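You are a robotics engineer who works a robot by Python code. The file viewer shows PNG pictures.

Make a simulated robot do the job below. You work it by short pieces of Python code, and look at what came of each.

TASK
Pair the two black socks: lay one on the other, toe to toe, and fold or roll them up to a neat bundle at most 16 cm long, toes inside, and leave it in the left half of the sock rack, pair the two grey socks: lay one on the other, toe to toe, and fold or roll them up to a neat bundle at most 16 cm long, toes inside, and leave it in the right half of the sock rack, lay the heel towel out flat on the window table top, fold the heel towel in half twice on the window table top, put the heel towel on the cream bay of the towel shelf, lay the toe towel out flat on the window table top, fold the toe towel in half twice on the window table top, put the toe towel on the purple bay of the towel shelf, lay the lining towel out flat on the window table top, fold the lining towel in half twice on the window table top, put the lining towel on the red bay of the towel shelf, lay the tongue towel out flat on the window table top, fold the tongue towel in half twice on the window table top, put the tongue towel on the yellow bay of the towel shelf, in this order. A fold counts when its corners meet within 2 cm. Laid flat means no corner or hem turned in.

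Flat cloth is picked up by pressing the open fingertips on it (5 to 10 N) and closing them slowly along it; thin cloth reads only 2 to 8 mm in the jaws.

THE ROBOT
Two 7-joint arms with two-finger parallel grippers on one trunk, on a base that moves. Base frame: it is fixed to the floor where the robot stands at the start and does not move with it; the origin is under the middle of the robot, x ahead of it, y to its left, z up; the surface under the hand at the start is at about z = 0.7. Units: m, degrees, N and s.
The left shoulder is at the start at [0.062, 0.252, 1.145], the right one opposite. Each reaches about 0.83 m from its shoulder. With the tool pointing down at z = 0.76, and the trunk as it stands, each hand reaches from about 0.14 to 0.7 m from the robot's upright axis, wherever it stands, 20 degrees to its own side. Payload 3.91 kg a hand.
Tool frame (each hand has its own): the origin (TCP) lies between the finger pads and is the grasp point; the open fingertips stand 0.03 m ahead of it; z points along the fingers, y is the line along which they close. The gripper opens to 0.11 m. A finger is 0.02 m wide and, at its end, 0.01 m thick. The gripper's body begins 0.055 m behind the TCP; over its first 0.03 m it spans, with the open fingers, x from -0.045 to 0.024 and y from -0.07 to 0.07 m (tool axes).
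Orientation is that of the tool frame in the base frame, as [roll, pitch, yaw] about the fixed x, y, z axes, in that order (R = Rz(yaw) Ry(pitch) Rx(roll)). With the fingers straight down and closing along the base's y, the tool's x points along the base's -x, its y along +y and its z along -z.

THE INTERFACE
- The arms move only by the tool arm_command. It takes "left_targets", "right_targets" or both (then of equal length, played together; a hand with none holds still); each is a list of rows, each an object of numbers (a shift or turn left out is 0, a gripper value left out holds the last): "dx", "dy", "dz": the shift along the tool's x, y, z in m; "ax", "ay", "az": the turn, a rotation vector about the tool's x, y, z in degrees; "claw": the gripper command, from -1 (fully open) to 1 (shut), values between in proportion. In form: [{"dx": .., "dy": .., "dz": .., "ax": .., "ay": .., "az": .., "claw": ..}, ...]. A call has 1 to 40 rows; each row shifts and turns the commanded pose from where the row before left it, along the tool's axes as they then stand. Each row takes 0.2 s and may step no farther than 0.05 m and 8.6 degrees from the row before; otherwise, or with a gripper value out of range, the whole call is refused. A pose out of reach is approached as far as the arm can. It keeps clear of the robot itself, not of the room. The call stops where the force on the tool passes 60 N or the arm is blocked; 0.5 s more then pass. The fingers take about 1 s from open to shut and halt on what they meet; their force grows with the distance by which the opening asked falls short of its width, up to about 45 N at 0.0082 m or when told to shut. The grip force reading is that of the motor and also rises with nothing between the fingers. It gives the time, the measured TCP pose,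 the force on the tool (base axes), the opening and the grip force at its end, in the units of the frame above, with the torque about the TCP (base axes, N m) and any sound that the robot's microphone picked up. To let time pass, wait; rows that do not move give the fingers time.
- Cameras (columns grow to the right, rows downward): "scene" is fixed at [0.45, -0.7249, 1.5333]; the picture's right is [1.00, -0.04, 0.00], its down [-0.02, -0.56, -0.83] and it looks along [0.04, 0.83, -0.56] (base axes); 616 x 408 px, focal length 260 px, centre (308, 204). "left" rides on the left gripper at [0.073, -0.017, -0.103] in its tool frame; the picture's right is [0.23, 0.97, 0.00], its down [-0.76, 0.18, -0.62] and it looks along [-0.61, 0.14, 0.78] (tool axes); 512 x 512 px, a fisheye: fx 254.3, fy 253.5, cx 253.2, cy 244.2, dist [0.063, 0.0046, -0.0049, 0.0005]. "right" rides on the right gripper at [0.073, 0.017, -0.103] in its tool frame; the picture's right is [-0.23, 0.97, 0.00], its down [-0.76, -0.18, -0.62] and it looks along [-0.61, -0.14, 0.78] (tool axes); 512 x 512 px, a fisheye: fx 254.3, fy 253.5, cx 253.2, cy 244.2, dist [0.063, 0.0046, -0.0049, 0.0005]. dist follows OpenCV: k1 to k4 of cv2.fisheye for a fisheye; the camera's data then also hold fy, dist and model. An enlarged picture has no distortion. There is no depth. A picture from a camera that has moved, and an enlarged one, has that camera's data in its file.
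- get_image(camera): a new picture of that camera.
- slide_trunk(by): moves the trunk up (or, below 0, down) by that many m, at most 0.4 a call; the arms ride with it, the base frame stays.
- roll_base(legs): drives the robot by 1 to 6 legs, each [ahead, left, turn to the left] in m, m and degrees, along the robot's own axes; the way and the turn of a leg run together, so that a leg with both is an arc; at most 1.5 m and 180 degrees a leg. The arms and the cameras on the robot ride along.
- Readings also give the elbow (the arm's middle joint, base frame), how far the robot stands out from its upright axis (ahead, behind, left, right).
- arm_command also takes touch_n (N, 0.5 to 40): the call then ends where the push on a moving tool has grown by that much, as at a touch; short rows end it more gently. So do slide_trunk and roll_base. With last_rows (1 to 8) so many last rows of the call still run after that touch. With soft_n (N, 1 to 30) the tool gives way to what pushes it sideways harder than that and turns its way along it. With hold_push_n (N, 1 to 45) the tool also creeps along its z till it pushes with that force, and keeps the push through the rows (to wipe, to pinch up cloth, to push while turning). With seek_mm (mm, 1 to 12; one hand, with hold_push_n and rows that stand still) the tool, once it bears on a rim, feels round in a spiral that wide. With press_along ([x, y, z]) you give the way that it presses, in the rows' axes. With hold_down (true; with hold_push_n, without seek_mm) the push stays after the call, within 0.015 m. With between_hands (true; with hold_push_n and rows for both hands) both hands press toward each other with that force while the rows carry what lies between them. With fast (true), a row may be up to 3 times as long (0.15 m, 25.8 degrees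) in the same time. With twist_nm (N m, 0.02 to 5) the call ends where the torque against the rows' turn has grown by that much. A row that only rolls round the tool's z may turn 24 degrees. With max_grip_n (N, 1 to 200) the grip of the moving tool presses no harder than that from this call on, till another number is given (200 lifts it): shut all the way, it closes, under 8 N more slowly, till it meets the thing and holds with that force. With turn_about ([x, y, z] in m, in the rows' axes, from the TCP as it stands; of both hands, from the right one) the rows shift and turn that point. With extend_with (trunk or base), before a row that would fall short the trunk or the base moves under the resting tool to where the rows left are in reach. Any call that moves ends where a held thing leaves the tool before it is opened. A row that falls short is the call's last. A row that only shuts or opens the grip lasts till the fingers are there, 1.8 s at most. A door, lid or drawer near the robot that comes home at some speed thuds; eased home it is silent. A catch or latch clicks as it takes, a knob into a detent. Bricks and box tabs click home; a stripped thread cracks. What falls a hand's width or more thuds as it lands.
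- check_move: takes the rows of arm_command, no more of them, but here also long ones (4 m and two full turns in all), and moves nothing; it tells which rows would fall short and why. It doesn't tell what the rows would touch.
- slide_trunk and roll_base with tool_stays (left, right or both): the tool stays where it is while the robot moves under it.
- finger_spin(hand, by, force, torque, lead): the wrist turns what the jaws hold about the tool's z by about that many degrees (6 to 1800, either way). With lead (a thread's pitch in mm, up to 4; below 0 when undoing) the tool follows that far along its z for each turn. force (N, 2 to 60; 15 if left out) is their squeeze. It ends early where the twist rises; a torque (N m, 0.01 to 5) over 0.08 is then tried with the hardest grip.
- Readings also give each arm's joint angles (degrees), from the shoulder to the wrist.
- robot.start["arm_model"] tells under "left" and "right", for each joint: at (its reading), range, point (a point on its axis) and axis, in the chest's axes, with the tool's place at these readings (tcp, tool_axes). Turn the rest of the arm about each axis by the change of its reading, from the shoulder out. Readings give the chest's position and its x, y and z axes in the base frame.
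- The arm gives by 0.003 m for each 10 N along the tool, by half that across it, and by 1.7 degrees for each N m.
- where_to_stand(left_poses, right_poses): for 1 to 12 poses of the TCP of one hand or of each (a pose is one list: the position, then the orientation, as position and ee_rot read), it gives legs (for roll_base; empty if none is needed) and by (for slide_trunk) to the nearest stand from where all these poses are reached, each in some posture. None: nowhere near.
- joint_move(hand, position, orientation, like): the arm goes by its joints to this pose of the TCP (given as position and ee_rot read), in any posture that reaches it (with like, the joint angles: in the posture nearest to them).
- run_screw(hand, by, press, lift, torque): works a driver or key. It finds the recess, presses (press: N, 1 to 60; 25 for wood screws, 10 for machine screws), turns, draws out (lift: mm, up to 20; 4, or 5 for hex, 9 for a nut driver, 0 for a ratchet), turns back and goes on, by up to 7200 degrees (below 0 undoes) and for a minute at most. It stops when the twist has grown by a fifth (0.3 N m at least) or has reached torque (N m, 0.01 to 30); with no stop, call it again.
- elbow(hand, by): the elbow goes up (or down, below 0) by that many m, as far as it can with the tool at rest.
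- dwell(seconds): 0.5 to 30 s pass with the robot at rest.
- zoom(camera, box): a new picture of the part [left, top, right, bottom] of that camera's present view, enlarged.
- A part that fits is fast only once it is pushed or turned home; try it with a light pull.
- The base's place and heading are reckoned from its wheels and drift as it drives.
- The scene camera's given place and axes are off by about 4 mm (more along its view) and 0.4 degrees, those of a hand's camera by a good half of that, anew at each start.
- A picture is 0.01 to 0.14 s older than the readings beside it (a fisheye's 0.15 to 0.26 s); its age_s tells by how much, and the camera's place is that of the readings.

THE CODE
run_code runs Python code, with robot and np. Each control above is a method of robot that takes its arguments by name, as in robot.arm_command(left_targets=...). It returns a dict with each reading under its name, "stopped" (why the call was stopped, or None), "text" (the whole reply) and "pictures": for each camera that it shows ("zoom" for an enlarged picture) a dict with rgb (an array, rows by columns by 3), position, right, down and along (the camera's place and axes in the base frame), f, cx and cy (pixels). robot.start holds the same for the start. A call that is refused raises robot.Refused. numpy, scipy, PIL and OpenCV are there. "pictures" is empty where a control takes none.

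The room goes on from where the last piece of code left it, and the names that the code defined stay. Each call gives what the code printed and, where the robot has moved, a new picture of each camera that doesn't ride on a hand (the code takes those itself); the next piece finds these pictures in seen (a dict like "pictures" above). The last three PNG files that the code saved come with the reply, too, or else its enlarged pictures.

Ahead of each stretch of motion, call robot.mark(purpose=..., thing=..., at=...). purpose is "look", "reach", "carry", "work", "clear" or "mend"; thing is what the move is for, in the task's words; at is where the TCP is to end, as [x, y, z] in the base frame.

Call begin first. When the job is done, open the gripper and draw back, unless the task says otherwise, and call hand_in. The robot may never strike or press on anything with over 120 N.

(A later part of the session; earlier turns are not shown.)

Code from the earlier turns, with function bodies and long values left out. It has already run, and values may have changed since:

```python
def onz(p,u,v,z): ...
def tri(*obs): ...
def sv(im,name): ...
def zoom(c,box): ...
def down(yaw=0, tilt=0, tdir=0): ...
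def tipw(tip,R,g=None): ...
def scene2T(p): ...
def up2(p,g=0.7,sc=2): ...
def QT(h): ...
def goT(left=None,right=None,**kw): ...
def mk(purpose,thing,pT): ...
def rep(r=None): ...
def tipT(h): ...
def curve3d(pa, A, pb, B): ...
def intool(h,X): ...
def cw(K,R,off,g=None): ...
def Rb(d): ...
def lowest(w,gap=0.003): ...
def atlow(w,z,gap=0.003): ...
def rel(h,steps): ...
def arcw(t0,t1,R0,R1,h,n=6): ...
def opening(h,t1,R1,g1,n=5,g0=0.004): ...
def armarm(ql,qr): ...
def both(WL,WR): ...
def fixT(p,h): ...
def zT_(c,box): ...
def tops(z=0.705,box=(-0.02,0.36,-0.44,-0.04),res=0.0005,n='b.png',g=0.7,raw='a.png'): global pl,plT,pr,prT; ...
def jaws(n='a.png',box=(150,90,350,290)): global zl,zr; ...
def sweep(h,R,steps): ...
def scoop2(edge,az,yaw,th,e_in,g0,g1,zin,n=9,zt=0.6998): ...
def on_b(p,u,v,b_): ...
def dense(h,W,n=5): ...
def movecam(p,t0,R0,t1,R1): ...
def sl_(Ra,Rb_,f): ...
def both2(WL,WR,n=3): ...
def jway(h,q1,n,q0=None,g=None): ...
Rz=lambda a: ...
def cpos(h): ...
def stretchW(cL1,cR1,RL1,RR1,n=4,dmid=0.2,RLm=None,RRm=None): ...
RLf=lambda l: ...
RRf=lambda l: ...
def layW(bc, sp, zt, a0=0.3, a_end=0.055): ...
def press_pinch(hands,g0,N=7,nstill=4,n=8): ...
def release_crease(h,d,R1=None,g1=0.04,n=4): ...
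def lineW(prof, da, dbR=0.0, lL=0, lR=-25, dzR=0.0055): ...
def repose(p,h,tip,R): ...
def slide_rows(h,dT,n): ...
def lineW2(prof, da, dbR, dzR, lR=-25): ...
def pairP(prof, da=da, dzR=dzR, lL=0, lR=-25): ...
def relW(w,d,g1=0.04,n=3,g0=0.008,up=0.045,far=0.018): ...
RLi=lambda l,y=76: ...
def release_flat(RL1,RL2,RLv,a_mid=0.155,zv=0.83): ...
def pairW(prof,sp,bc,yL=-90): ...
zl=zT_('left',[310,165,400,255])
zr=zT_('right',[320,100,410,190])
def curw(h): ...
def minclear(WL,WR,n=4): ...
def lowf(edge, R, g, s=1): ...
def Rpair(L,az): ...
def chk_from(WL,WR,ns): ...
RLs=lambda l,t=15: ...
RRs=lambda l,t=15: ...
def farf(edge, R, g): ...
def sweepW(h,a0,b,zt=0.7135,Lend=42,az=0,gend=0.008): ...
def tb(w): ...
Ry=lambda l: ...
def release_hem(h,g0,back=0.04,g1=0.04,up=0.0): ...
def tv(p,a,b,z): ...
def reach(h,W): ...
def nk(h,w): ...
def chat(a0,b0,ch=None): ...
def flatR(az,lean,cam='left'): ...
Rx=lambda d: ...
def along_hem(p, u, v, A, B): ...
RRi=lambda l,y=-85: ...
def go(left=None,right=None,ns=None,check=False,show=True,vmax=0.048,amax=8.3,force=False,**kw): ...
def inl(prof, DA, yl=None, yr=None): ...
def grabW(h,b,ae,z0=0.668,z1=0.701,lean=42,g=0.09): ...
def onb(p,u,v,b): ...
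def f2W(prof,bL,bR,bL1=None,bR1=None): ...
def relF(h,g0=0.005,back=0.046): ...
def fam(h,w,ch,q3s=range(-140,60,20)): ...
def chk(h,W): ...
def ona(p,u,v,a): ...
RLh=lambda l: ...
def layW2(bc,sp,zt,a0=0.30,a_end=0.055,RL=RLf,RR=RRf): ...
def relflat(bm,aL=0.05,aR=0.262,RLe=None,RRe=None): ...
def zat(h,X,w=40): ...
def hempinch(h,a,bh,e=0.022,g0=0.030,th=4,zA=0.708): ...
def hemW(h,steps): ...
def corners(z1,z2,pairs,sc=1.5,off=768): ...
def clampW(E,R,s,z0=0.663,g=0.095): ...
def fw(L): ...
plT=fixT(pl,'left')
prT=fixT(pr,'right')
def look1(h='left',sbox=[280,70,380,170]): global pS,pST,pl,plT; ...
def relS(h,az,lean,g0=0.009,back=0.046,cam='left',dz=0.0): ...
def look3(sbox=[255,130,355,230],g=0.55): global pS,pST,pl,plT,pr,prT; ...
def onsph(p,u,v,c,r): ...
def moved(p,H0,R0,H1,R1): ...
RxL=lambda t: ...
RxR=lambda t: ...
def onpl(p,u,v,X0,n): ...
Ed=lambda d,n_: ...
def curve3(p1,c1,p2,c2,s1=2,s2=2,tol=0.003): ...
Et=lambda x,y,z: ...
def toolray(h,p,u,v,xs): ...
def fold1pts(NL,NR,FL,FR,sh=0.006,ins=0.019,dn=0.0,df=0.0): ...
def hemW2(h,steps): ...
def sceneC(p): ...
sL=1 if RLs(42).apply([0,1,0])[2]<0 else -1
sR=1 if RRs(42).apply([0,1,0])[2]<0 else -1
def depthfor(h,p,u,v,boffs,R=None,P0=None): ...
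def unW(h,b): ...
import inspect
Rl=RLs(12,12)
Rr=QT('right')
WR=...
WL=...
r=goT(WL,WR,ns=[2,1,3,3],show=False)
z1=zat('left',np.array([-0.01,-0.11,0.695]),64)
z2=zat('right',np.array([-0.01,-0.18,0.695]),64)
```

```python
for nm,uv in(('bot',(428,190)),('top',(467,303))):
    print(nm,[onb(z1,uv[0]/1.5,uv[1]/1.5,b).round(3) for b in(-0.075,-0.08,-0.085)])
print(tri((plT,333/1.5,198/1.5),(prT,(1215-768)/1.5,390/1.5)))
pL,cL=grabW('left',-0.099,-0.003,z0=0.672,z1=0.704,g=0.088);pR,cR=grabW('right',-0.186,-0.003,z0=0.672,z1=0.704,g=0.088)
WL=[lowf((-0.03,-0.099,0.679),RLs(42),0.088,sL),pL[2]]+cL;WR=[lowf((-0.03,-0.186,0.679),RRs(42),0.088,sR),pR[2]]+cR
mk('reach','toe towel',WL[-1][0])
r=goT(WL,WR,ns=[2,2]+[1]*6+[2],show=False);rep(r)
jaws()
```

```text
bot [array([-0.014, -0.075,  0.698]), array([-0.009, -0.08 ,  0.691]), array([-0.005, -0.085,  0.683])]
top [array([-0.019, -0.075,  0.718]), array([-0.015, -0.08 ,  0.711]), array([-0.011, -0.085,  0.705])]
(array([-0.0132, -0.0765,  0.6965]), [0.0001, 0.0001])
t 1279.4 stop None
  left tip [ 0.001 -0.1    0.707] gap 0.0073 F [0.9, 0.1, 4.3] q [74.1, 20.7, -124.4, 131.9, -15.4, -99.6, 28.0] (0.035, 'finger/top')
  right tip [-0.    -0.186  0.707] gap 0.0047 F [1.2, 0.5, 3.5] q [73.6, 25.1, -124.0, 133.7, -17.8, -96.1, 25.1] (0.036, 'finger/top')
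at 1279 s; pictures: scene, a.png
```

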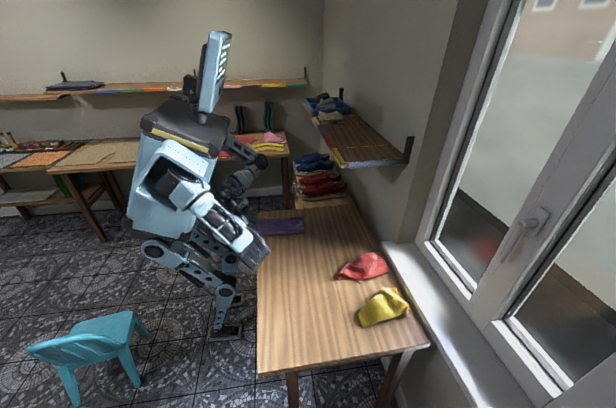

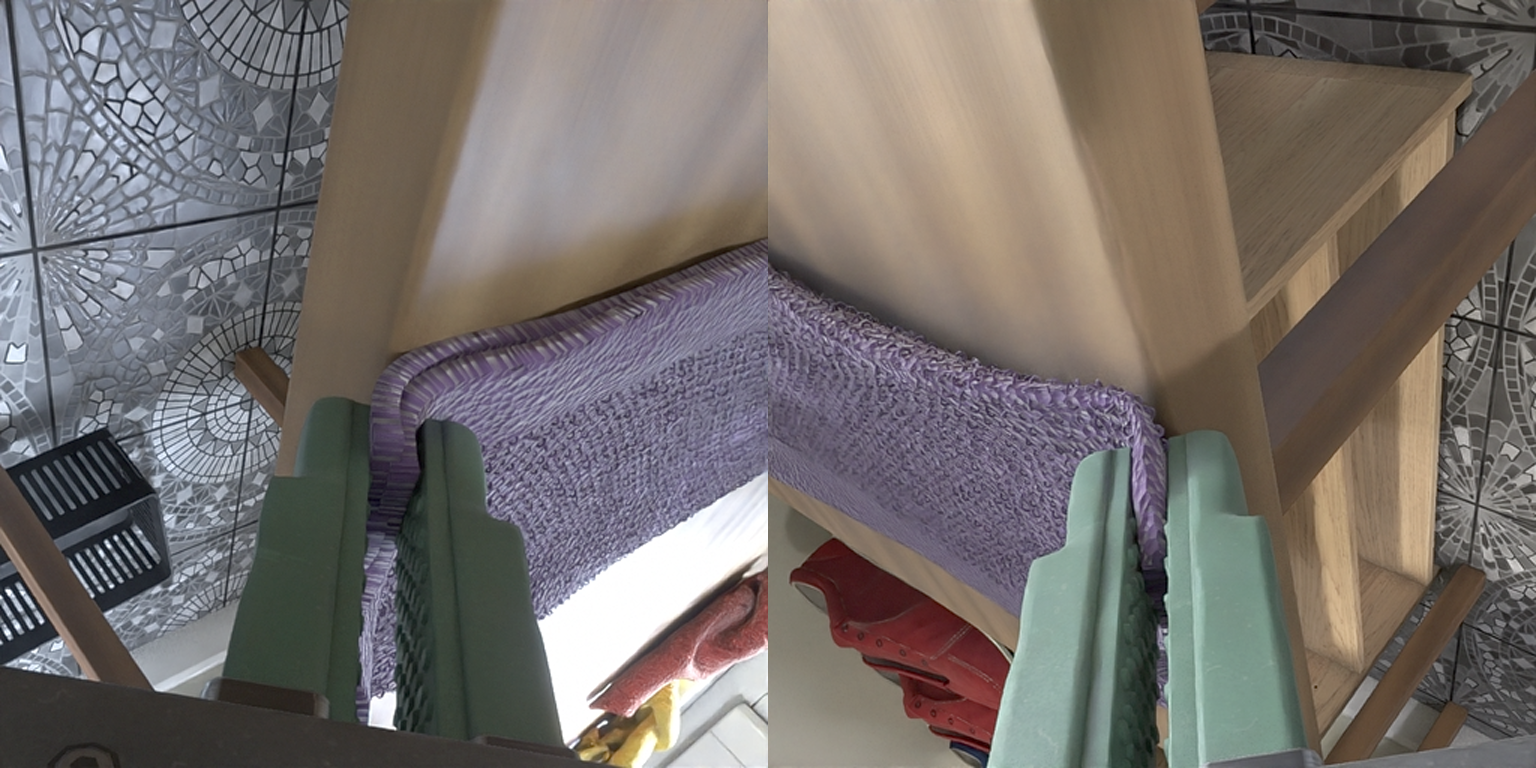

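```python
z1=zat('left',tipT('left')+QT('left').apply([0,0,-0.012]),28)
prof=[(0.0,0.73,35),(0.022,0.766,22),(0.06,0.795,8),(0.108,0.805,-6),(0.15,0.794,-19),(0.183,0.77,-30),(0.202,0.749,-36)]
WL,WR=f2W(prof,-0.100,-0.186,-0.101,-0.187)
mk('work','toe towel',WL[-1][0])
r=goT(WL,WR,ns=[2]*7,show=False);rep(r)
z2=zat('left',np.array([0.225,-0.09,0.725]),50);z3=zat('right',np.array([0.225,-0.2,0.725]),50)
sv(np.hstack([up2(z2,0.55,1.5),up2(z3,0.55,1.5)]),'a.png');sv(up2(z1,0.5,1.5),'d.png')
tops(0.706,(0.06,0.28,-0.24,-0.04),0.0004,g=0.55,raw=None)
```

```text
t 1282.7 stop None
  left tip [ 0.199 -0.1    0.75 ] gap 0.0062 F [-0.3, 0.3, -1.0] q [91.1, 13.4, -81.5, 60.7, 103.3, -92.1, -39.4] (0.058, 'finger/top')
  right tip [ 0.201 -0.185  0.745] gap 0.0047 F [-0.8, -0.4, -0.8] q [92.9, 12.8, -85.3, 57.8, 106.0, -92.1, -43.7] (0.053, 'finger/top')
at 1284 s; pictures: scene, a.png, d.png, b.png
```

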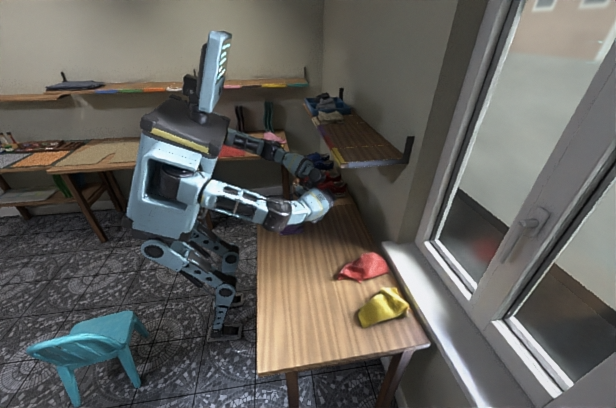

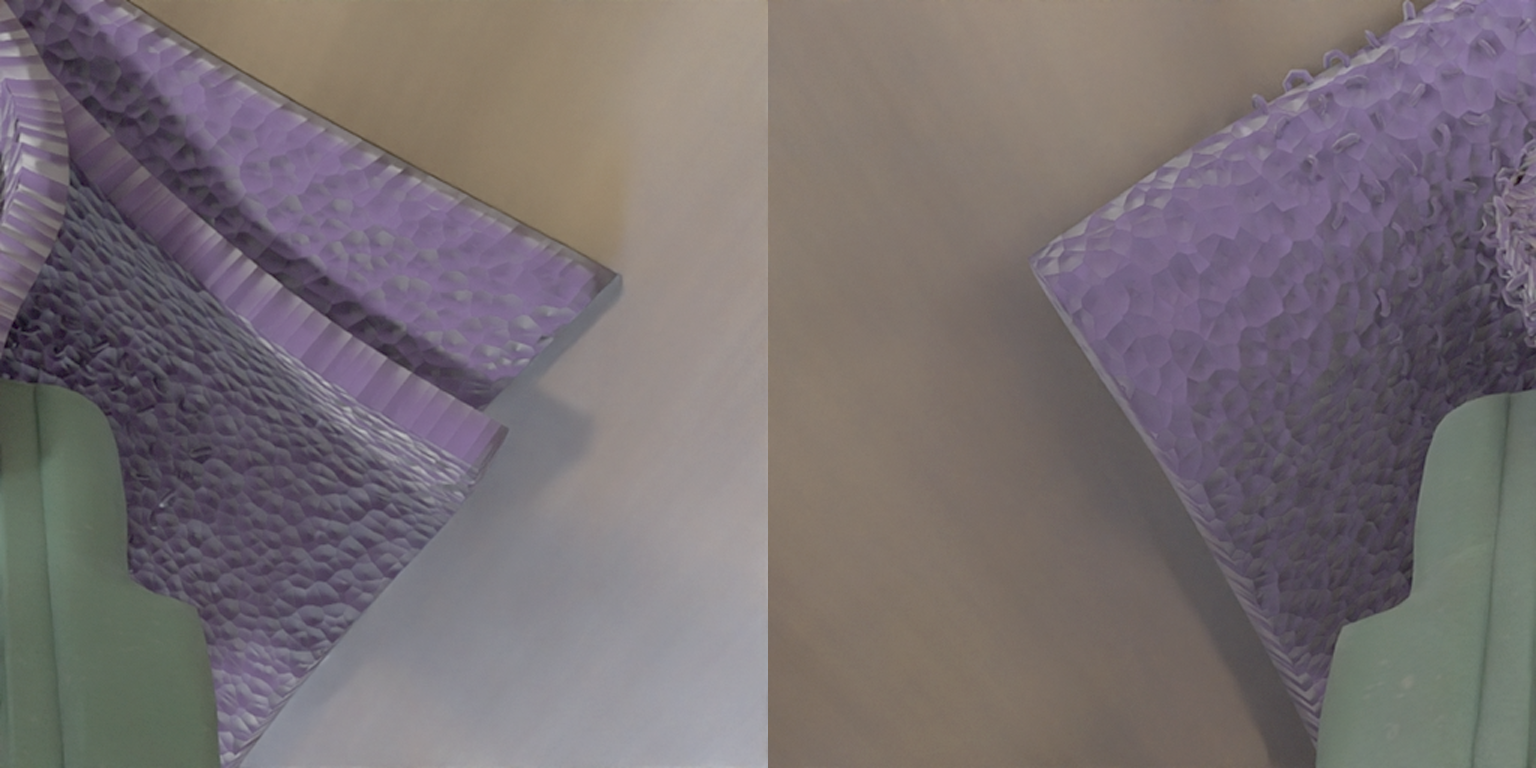

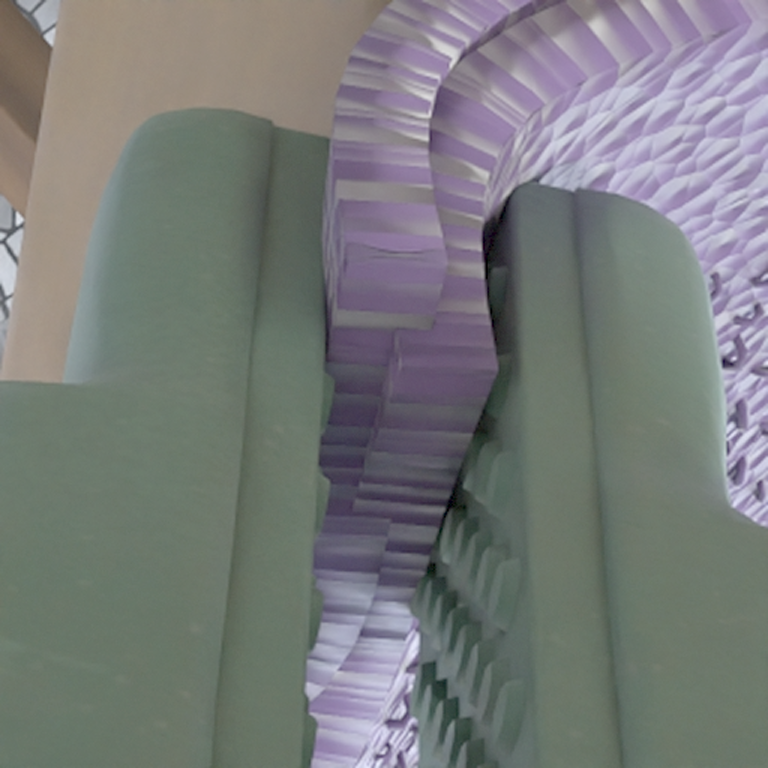

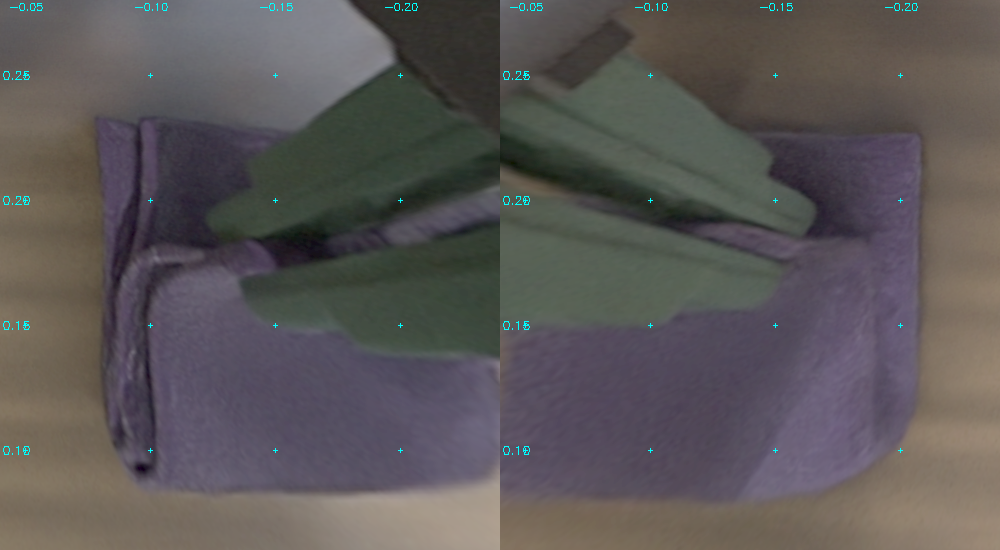

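```python
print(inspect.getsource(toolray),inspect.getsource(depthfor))
print('L1',onz(z2,615/1.5,272/1.5,0.704),'L2',[onz(z2,485/1.5,470/1.5,z).round(3) for z in(0.712,0.718,0.724)],'cr',onz(z3,(1032-768)/1.5,262/1.5,0.706))
jaws(box=(190,130,320,260))
```

```text
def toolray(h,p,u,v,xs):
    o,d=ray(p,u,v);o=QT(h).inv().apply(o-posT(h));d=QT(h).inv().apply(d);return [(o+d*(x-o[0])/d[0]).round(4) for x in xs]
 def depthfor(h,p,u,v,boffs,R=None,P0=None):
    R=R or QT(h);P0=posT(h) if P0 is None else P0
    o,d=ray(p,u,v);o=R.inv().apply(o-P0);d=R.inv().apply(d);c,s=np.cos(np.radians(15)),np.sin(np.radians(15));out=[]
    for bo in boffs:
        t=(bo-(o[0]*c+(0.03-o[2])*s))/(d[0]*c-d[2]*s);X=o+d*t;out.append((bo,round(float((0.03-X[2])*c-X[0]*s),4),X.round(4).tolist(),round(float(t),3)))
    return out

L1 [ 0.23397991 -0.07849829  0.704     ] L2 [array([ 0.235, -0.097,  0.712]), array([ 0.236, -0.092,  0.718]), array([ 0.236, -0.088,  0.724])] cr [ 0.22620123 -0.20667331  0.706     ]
at 1284 s; pictures: a.png
```

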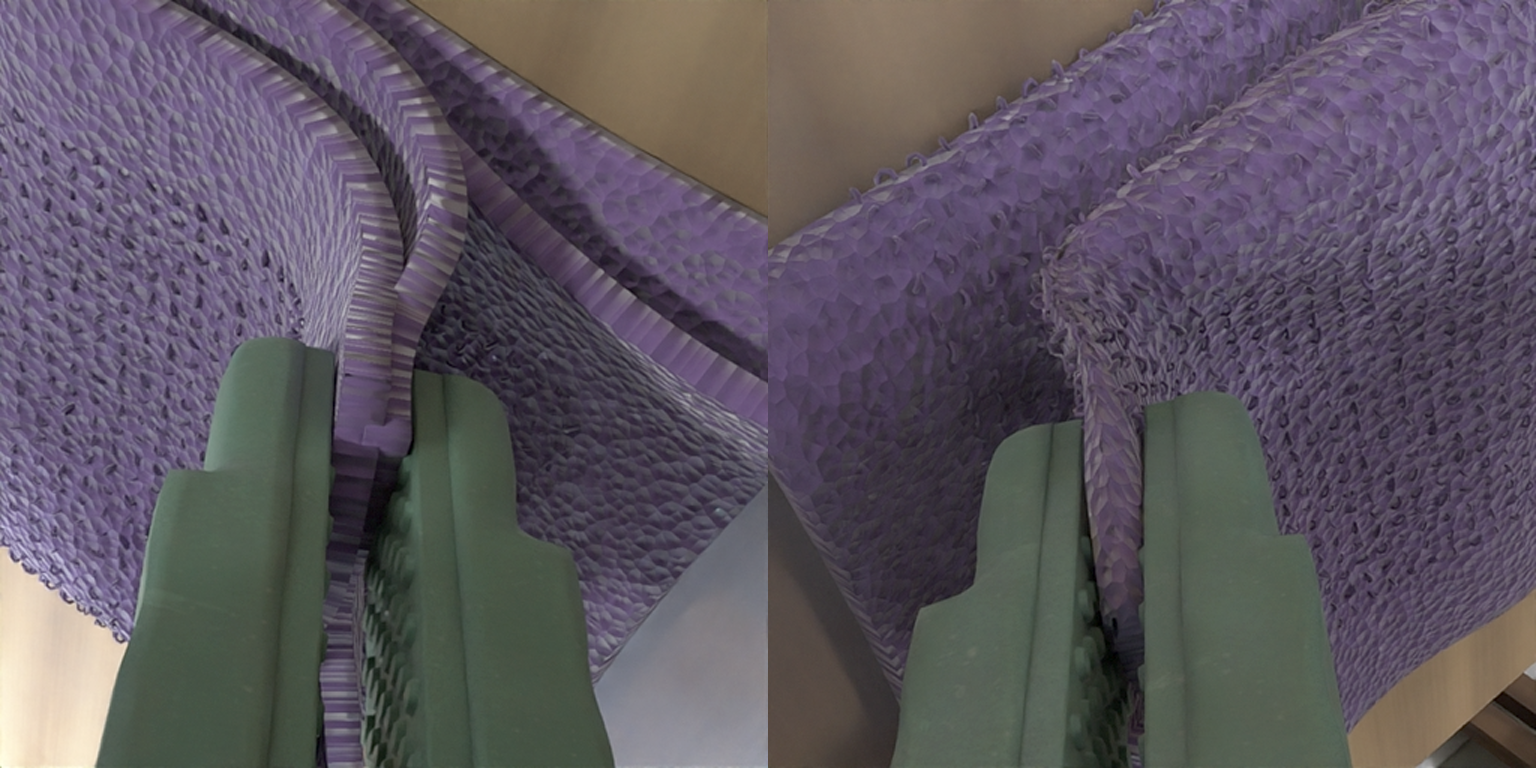

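```python
print('L4',depthfor('left',zl,345/1.5,440/1.5,[0.016,0.02,0.024]))
print('L3',depthfor('left',zl,400/1.5,450/1.5,[0.010,0.014,0.018]))
print('cr',depthfor('right',zr,(1125-768)/1.5,605/1.5,[0.014,0.018,0.022]))
print([ (uv,onz(zl,uv[0]/1.5,uv[1]/1.5,z).round(3)) for uv,z in(((240,55),0.722),((320,40),0.714))])
```

```text
L4 [(0.016, 0.0189, [0.0106, -0.0026, 0.0076], 0.128), (0.02, 0.0232, [0.0133, -0.0031, 0.0024], 0.122), (0.024, 0.0274, [0.0161, -0.0037, -0.0027], 0.116)]
L3 [(0.01, 0.0124, [0.0064, 0.0037, 0.0154], 0.138), (0.014, 0.0166, [0.0092, 0.0029, 0.0103], 0.132), (0.018, 0.0209, [0.012, 0.0022, 0.0052], 0.126)]
cr [(0.014, 0.0283, [0.0062, 0.0029, -0.001], 0.123), (0.018, 0.0317, [0.0092, 0.0037, -0.0053], 0.118), (0.022, 0.0351, [0.0122, 0.0044, -0.0096], 0.113)]
[((240, 55), array([ 0.155, -0.089,  0.722])), ((320, 40), array([ 0.16 , -0.087,  0.714]))]
at 1284 s; pictures: none, as the robot has not moved
```

```python
WL=[tipw((0.213,-0.1015,0.735),RLs(-40)),tipw((0.220,-0.102,0.724),RLs(-42))];WR=[tipw((0.204,-0.187,0.735),RRs(-40)),tipw((0.205,-0.187,0.724),RRs(-42))]
mk('work','toe towel',WL[-1][0])
r=goT(WL,WR,ns=[1,2],show=False);rep(r)
z2=zat('left',np.array([0.225,-0.09,0.72]),50);z3=zat('right',np.array([0.22,-0.2,0.72]),50)
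sv(np.hstack([up2(z2,0.55,1.5),up2(z3,0.55,1.5)]),'a.png')
tops(0.706,(0.06,0.28,-0.24,-0.04),0.0004,g=0.55,raw=None)
```

```text
t 1285.1 stop None
  left tip [ 0.221 -0.101  0.724] gap 0.0063 F [-0.3, 0.0, -0.1] q [91.2, -0.7, -81.6, 28.3, 104.3, -99.6, -55.6] (0.027, 'finger/top')
  right tip [ 0.205 -0.188  0.726] gap 0.0047 F [-0.3, 0.9, 0.1] q [91.3, 6.3, -85.1, 42.2, 107.7, -97.2, -50.9] (0.03, 'finger/top')
at 1285 s; pictures: scene, a.png, b.png
```

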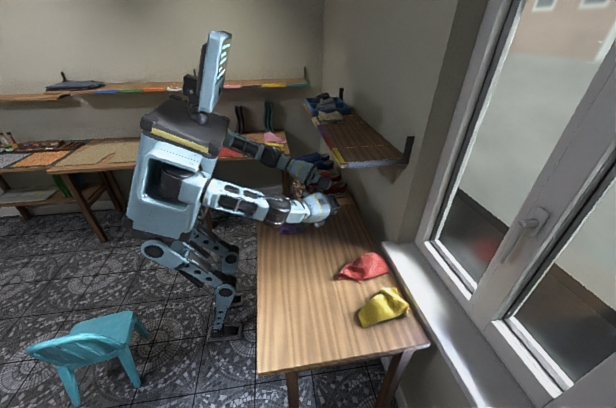

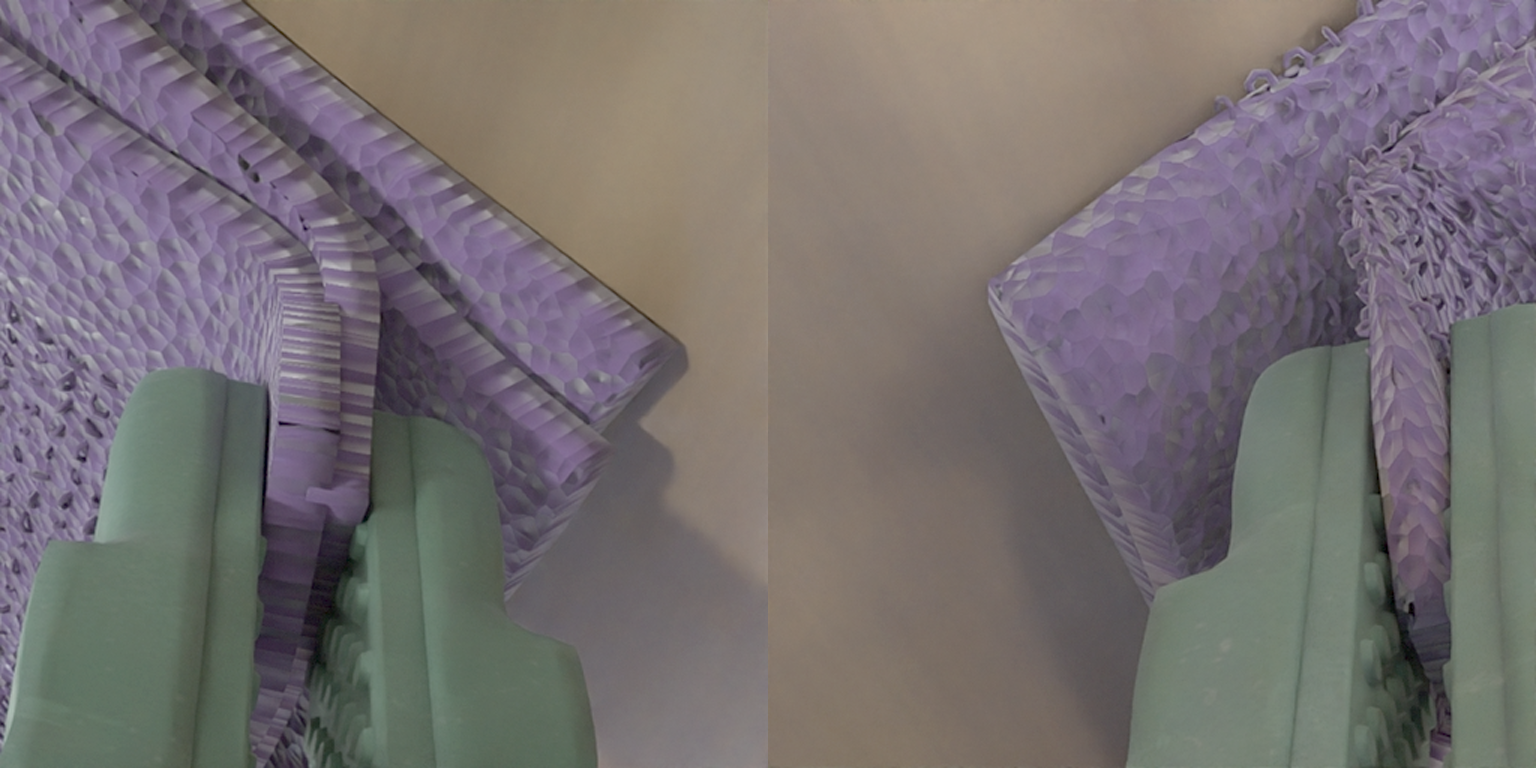

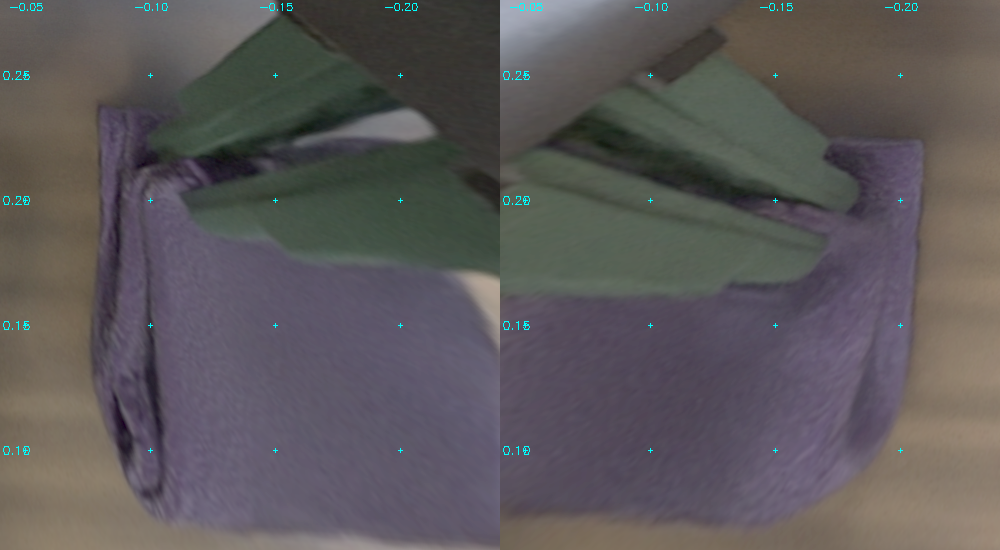

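```python
WL=relF('left',g0=0.006,back=0.036);WR=relF('right',back=0.046)
mk('clear','toe towel',WL[-1][0])
r=goT(WL,WR,ns=[1,1,1,1,2],show=False);rep(r)
z1=zat('left',np.array([0.232,-0.085,0.712]),36);z2=zat('right',np.array([0.232,-0.085,0.712]),36)
sv(np.hstack([up2(z1,0.55,1.5),up2(z2,0.55,1.5)]),'a.png')
tops(0.712,(0.06,0.28,-0.24,-0.04),0.0004,g=0.55,raw='c.png')
```

```text
t 1287.0 stop None
  left tip [ 0.245 -0.101  0.768] gap 0.0404 F [0.3, 0.1, 0.1] q [96.7, 15.3, -84.0, 66.0, 97.8, -84.5, -38.6] (0.07, 'fore/shelf')
  right tip [ 0.235 -0.186  0.771] gap 0.04 F [0.4, 0.3, -0.4] q [98.1, 17.8, -86.6, 69.3, 100.3, -83.4, -39.3] (0.07, 'fore/shelf')
at 1287 s; pictures: scene, a.png, b.png, c.png
```

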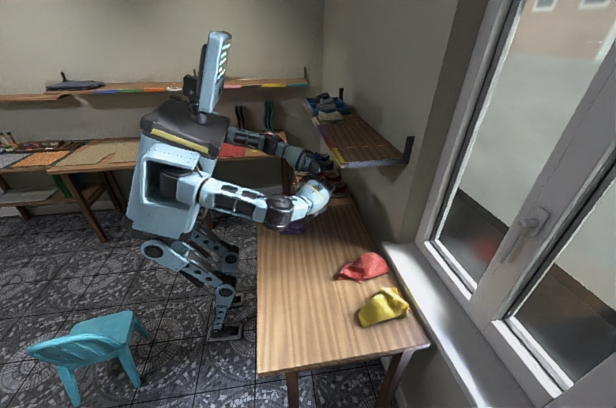

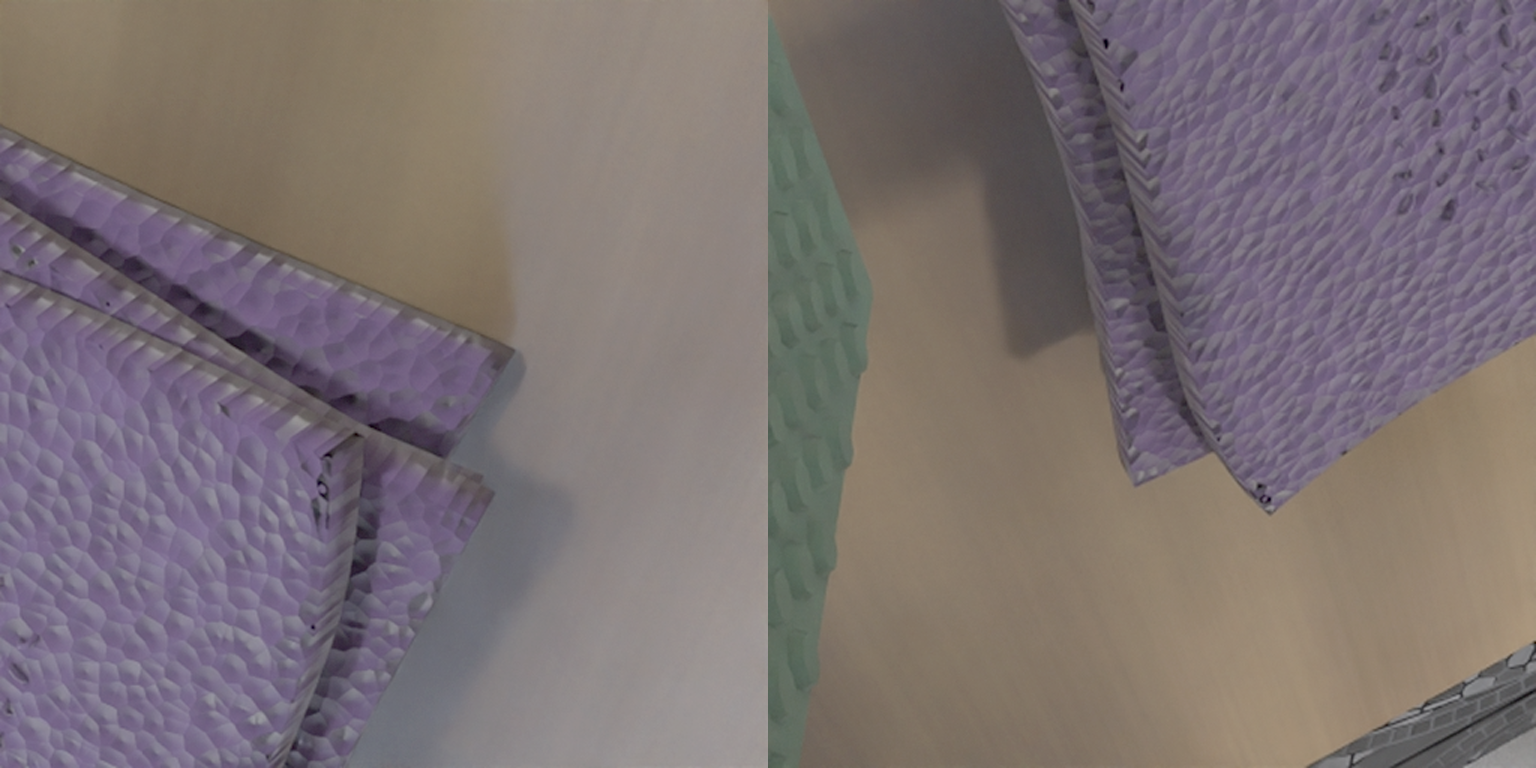

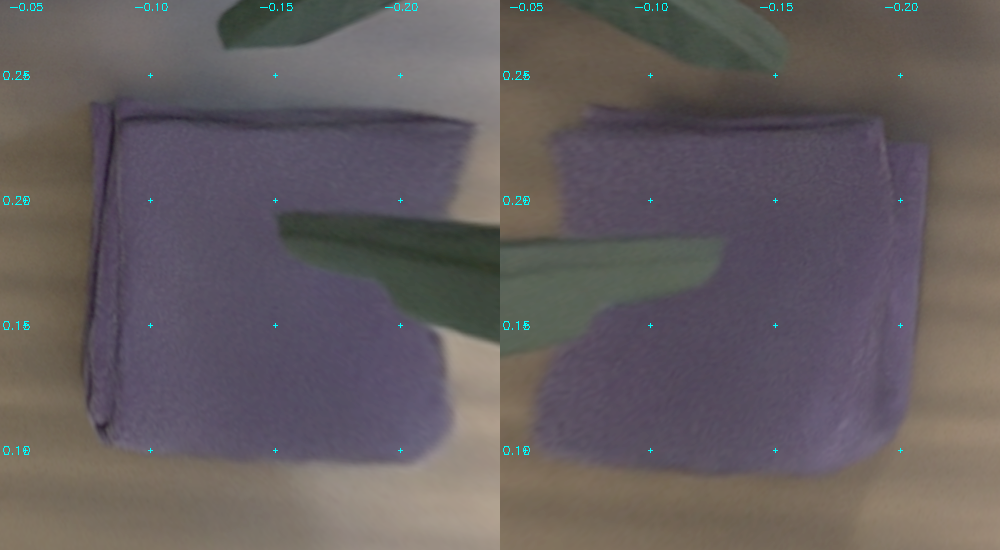

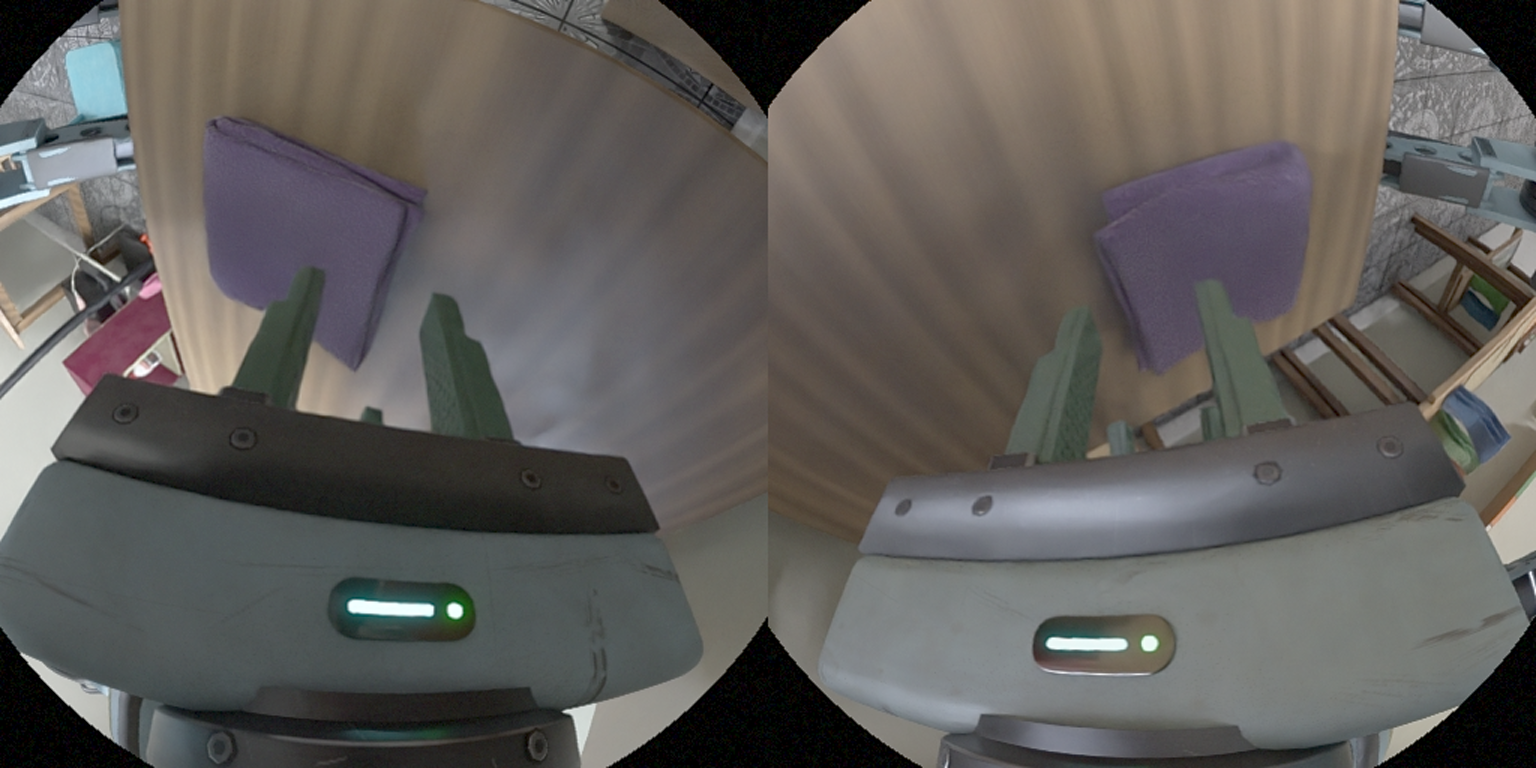

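```python
C=corners(z1,z2,[((490,497),(1137,487)),((350,440),(1272,513))])
print('L1',onz(z1,508/1.5,350/1.5,0.704).round(3),'L2',onz(z1,483/1.5,475/1.5,0.712).round(3))
print('crease top',tri((plT,357/1.5,370/1.5),(prT,(1095-768)/1.5,233/1.5)),'bottom',onz(prT,(1103-768)/1.5,193/1.5,0.706).round(3))
```

```text
[ 0.2411 -0.0831  0.7198] [0.0025, 0.0025]
[ 0.2311 -0.0797  0.7275] [0.0029, 0.0029]
planar [[0.    0.011]
 [0.011 0.   ]]
3d [[0.    0.013]
 [0.013 0.   ]]
L1 [ 0.238 -0.08   0.704] L2 [ 0.241 -0.086  0.712]
crease top (array([ 0.2356, -0.2029,  0.7294]), [0.0011, 0.0011]) bottom [ 0.22  -0.208  0.706]
at 1287 s; pictures: none, as the robot has not moved
```

```python
WL=[tipw((0.229,-0.099,0.745),RLs(-8),0.008),tipw((0.226,-0.098,0.7175),RLs(-2),0.008),tipw((0.226,-0.094,0.75),RLs(0),0.02),tipw((0.21,-0.04,0.795),flatR(-20,-5),0.05),tipw((0.17,0.04,0.795),flatR(-42,22),0.08),tipw((0.12,0.08,0.755),flatR(-55,45),0.095)]
WR=[tipw((0.224,-0.187,0.745),RRs(-8),0.008),tipw((0.221,-0.187,0.7185),RRs(-2),0.008),tipw((0.218,-0.188,0.75),RRs(0),0.02),tipw((0.20,-0.178,0.76),down(78,10,90),0.04),tipw((0.177,-0.155,0.752),down(60,3,90),0.05),tipw((0.167,-0.143,0.732),down(50),0.05)]
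goT(WL,WR,ns=[2,2,1,3,4,4],check=True)
mk('work','toe towel',WL[1][0])
r=goT(WL[:3],WR[:3],ns=[2,2,1],show=False);rep(r)
z1=zat('left',np.array([0.232,-0.085,0.712]),40);z2=zat('right',np.array([0.228,-0.2,0.712]),40)
sv(np.hstack([up2(z1,0.55,1.5),up2(z2,0.55,1.5)]),'a.png')
tops(0.712,(0.06,0.28,-0.24,-0.04),0.0004,g=0.55,raw=None)
```

```text
[2, 2, 1, 4, 5, 4] every row is in reach
t 1289.2 stop None
  left tip [ 0.225 -0.096  0.75 ] gap 0.0196 F [-0.5, -0.6, -0.4] q [95.5, 26.8, -89.6, 94.9, 74.9, -68.0, -21.1] (0.079, 'finger/top')
  right tip [ 0.219 -0.189  0.75 ] gap 0.0203 F [-0.5, 0.2, 0.3] q [97.7, 27.4, -92.5, 95.2, 77.2, -66.6, -22.9] (0.078, 'finger/top')
at 1289 s; pictures: scene, a.png, b.png
```

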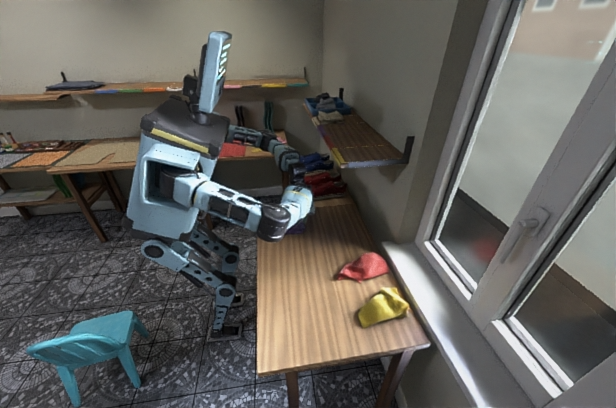

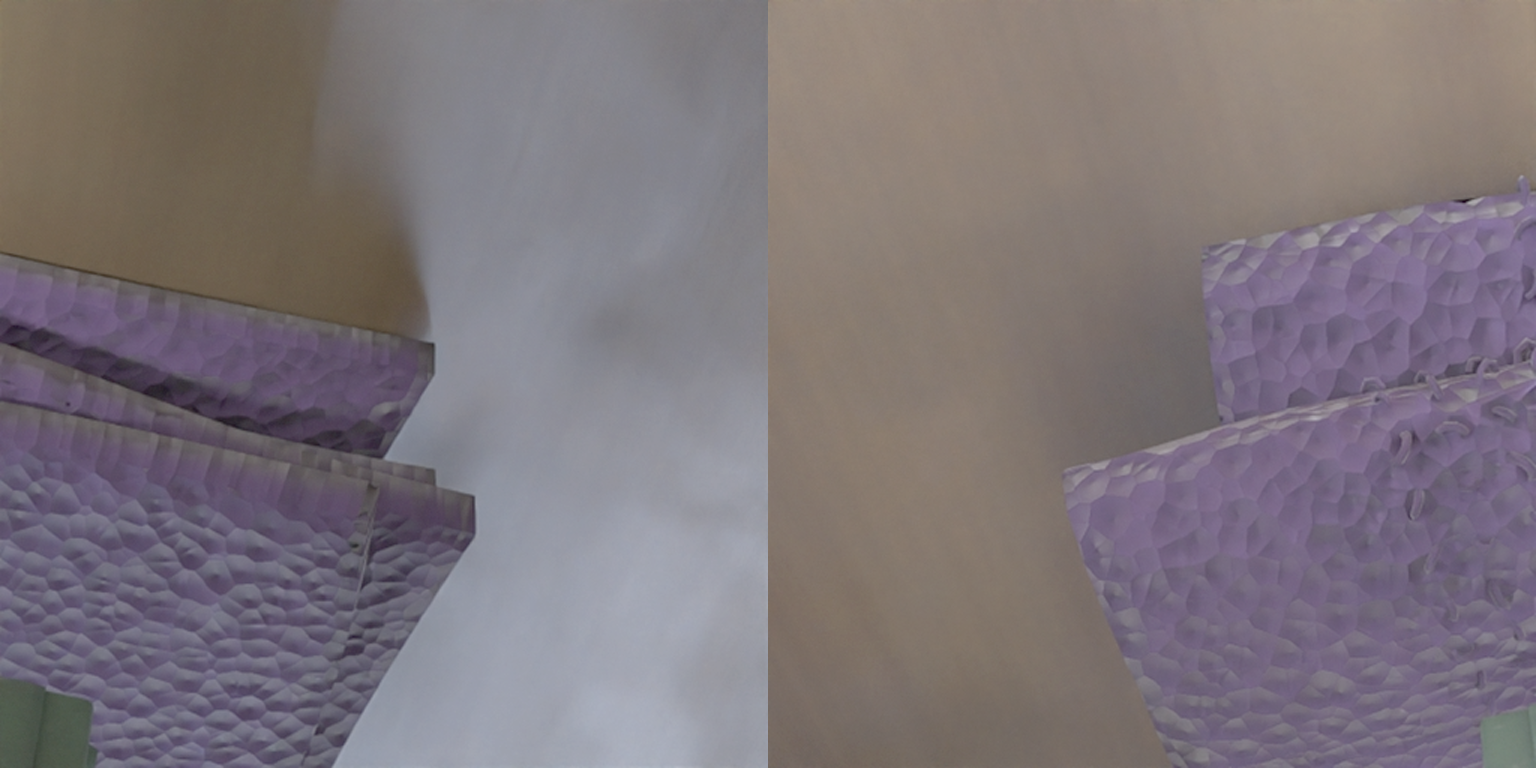

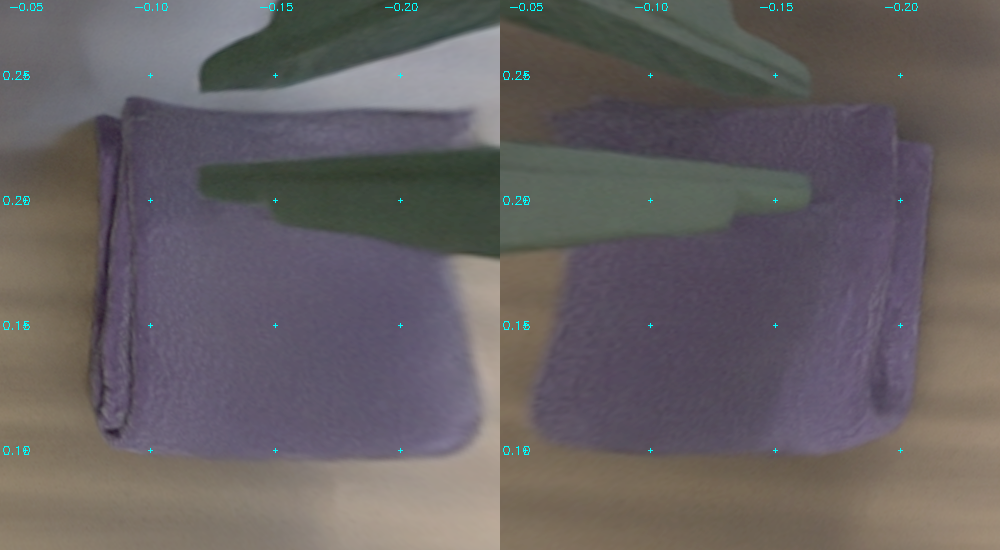

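```python
mk('reach','toe towel',WR[-1][0])
r=goT(WL[3:],WR[3:],ns=[4,5,4],show=False)
W=[tipw((0.167,-0.143,0.7143),down(50)),tipw((0.182,-0.098,0.7143),down(92)),tipw((0.191,-0.040,0.7143),down(134))]
goT(None,W,ns=[2,6,6],check=True)
mk('carry','toe towel',W[-1][0])
r=goT(None,W,ns=[2,6,6],show=False);rep(r)
tops(0.712,(0.06,0.30,-0.16,0.08),0.0004,g=0.55,raw='c.png')
```

```text
[2, 6, 6] every row is in reach
t 1295.6 stop None
  left tip [0.122 0.08  0.755] gap 0.0944 F [-0.3, -0.5, -0.4] q [82.9, 76.6, -100.7, 129.5, 33.6, -19.5, -65.3] (0.119, 'finger/top')
  right tip [ 0.192 -0.039  0.716] gap 0.0501 F [0.3, -1.4, 3.4] q [99.2, -6.4, -102.0, 70.1, 75.7, -75.1, -54.6] (0.044, 'finger/top')
at 1296 s; pictures: scene, b.png, c.png
```

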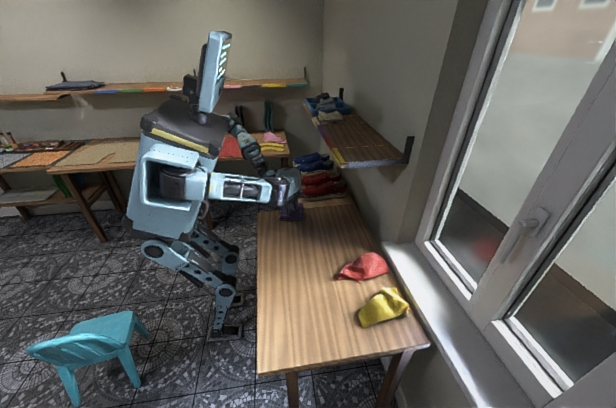

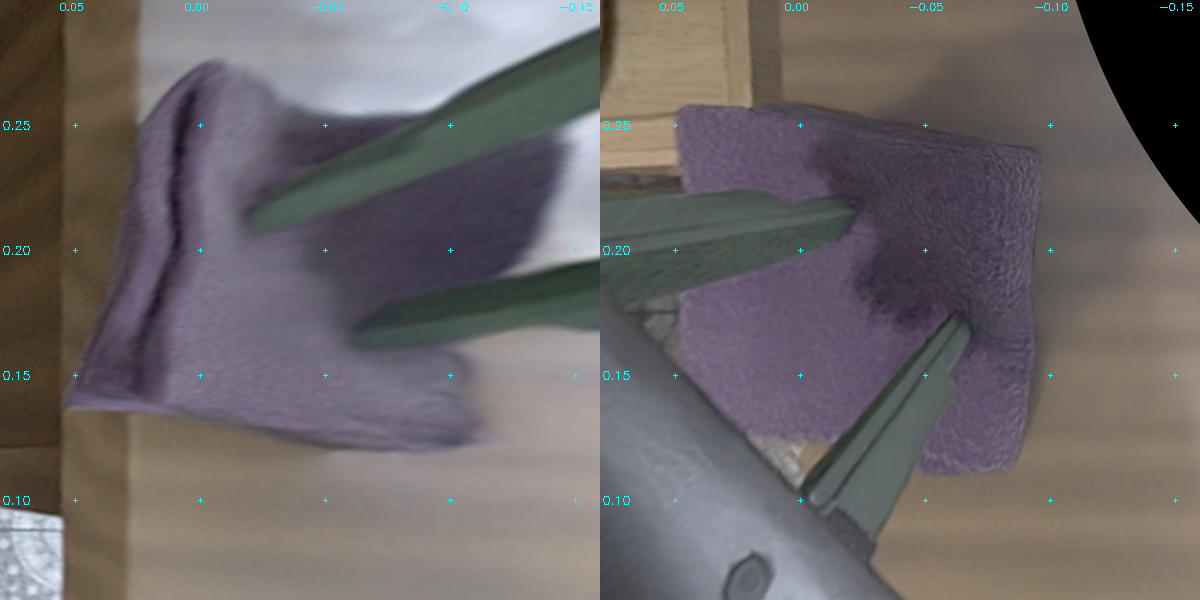

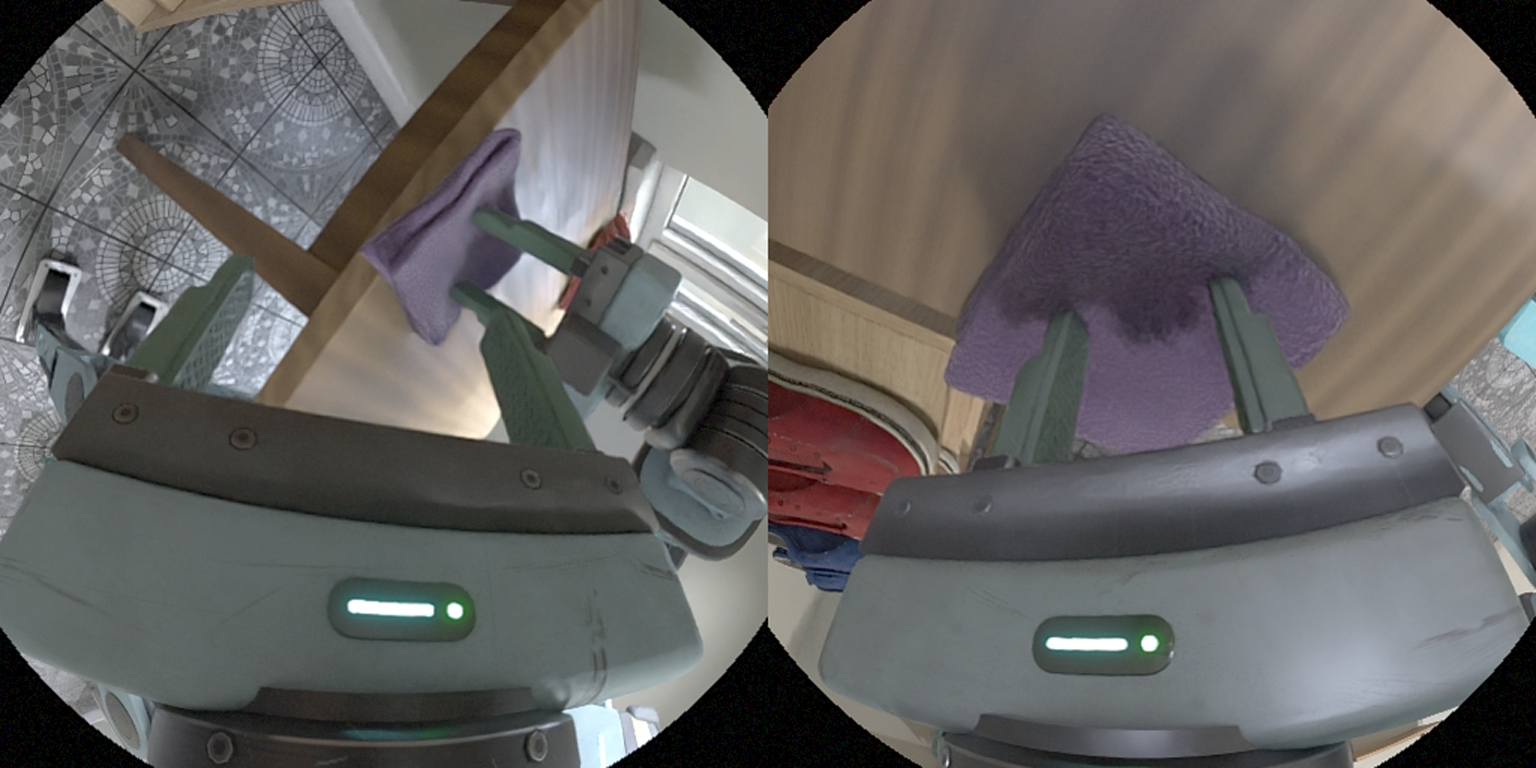

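```python
W=[tipw((0.191,-0.043,0.75),down(134)),tipw((0.20,-0.15,0.80),down(118)),tipw((0.21,-0.33,0.83),down(95),0.046)]
mk('clear','toe towel',W[-1][0])
r=goT(None,W,ns=[2,3,4],show=False);rep(r)
z1=zat('left',np.array([0.145,0.025,0.705]),44);pS=zoom('scene',[260,190,320,240]);pST=sceneC(scene2T(pS))
sv(up2(z1,0.55,2),'a.png');sv(up2(pS,0.5,2),'b.png')
```

```text
t 1298.1 stop None
  left tip [0.122 0.08  0.755] gap 0.0944 F [-0.1, 0.2, 0.2] q [83.0, 76.6, -100.7, 129.6, 33.7, -19.5, -65.3] (0.118, 'finger/top')
  right tip [ 0.209 -0.33   0.827] gap 0.0462 F [-0.3, 0.6, -0.2] q [111.0, 43.2, -96.4, 108.2, 82.5, -80.7, -30.1] (0.093, 'fore/shelf')
at 1298 s; pictures: scene, a.png, b.png
```

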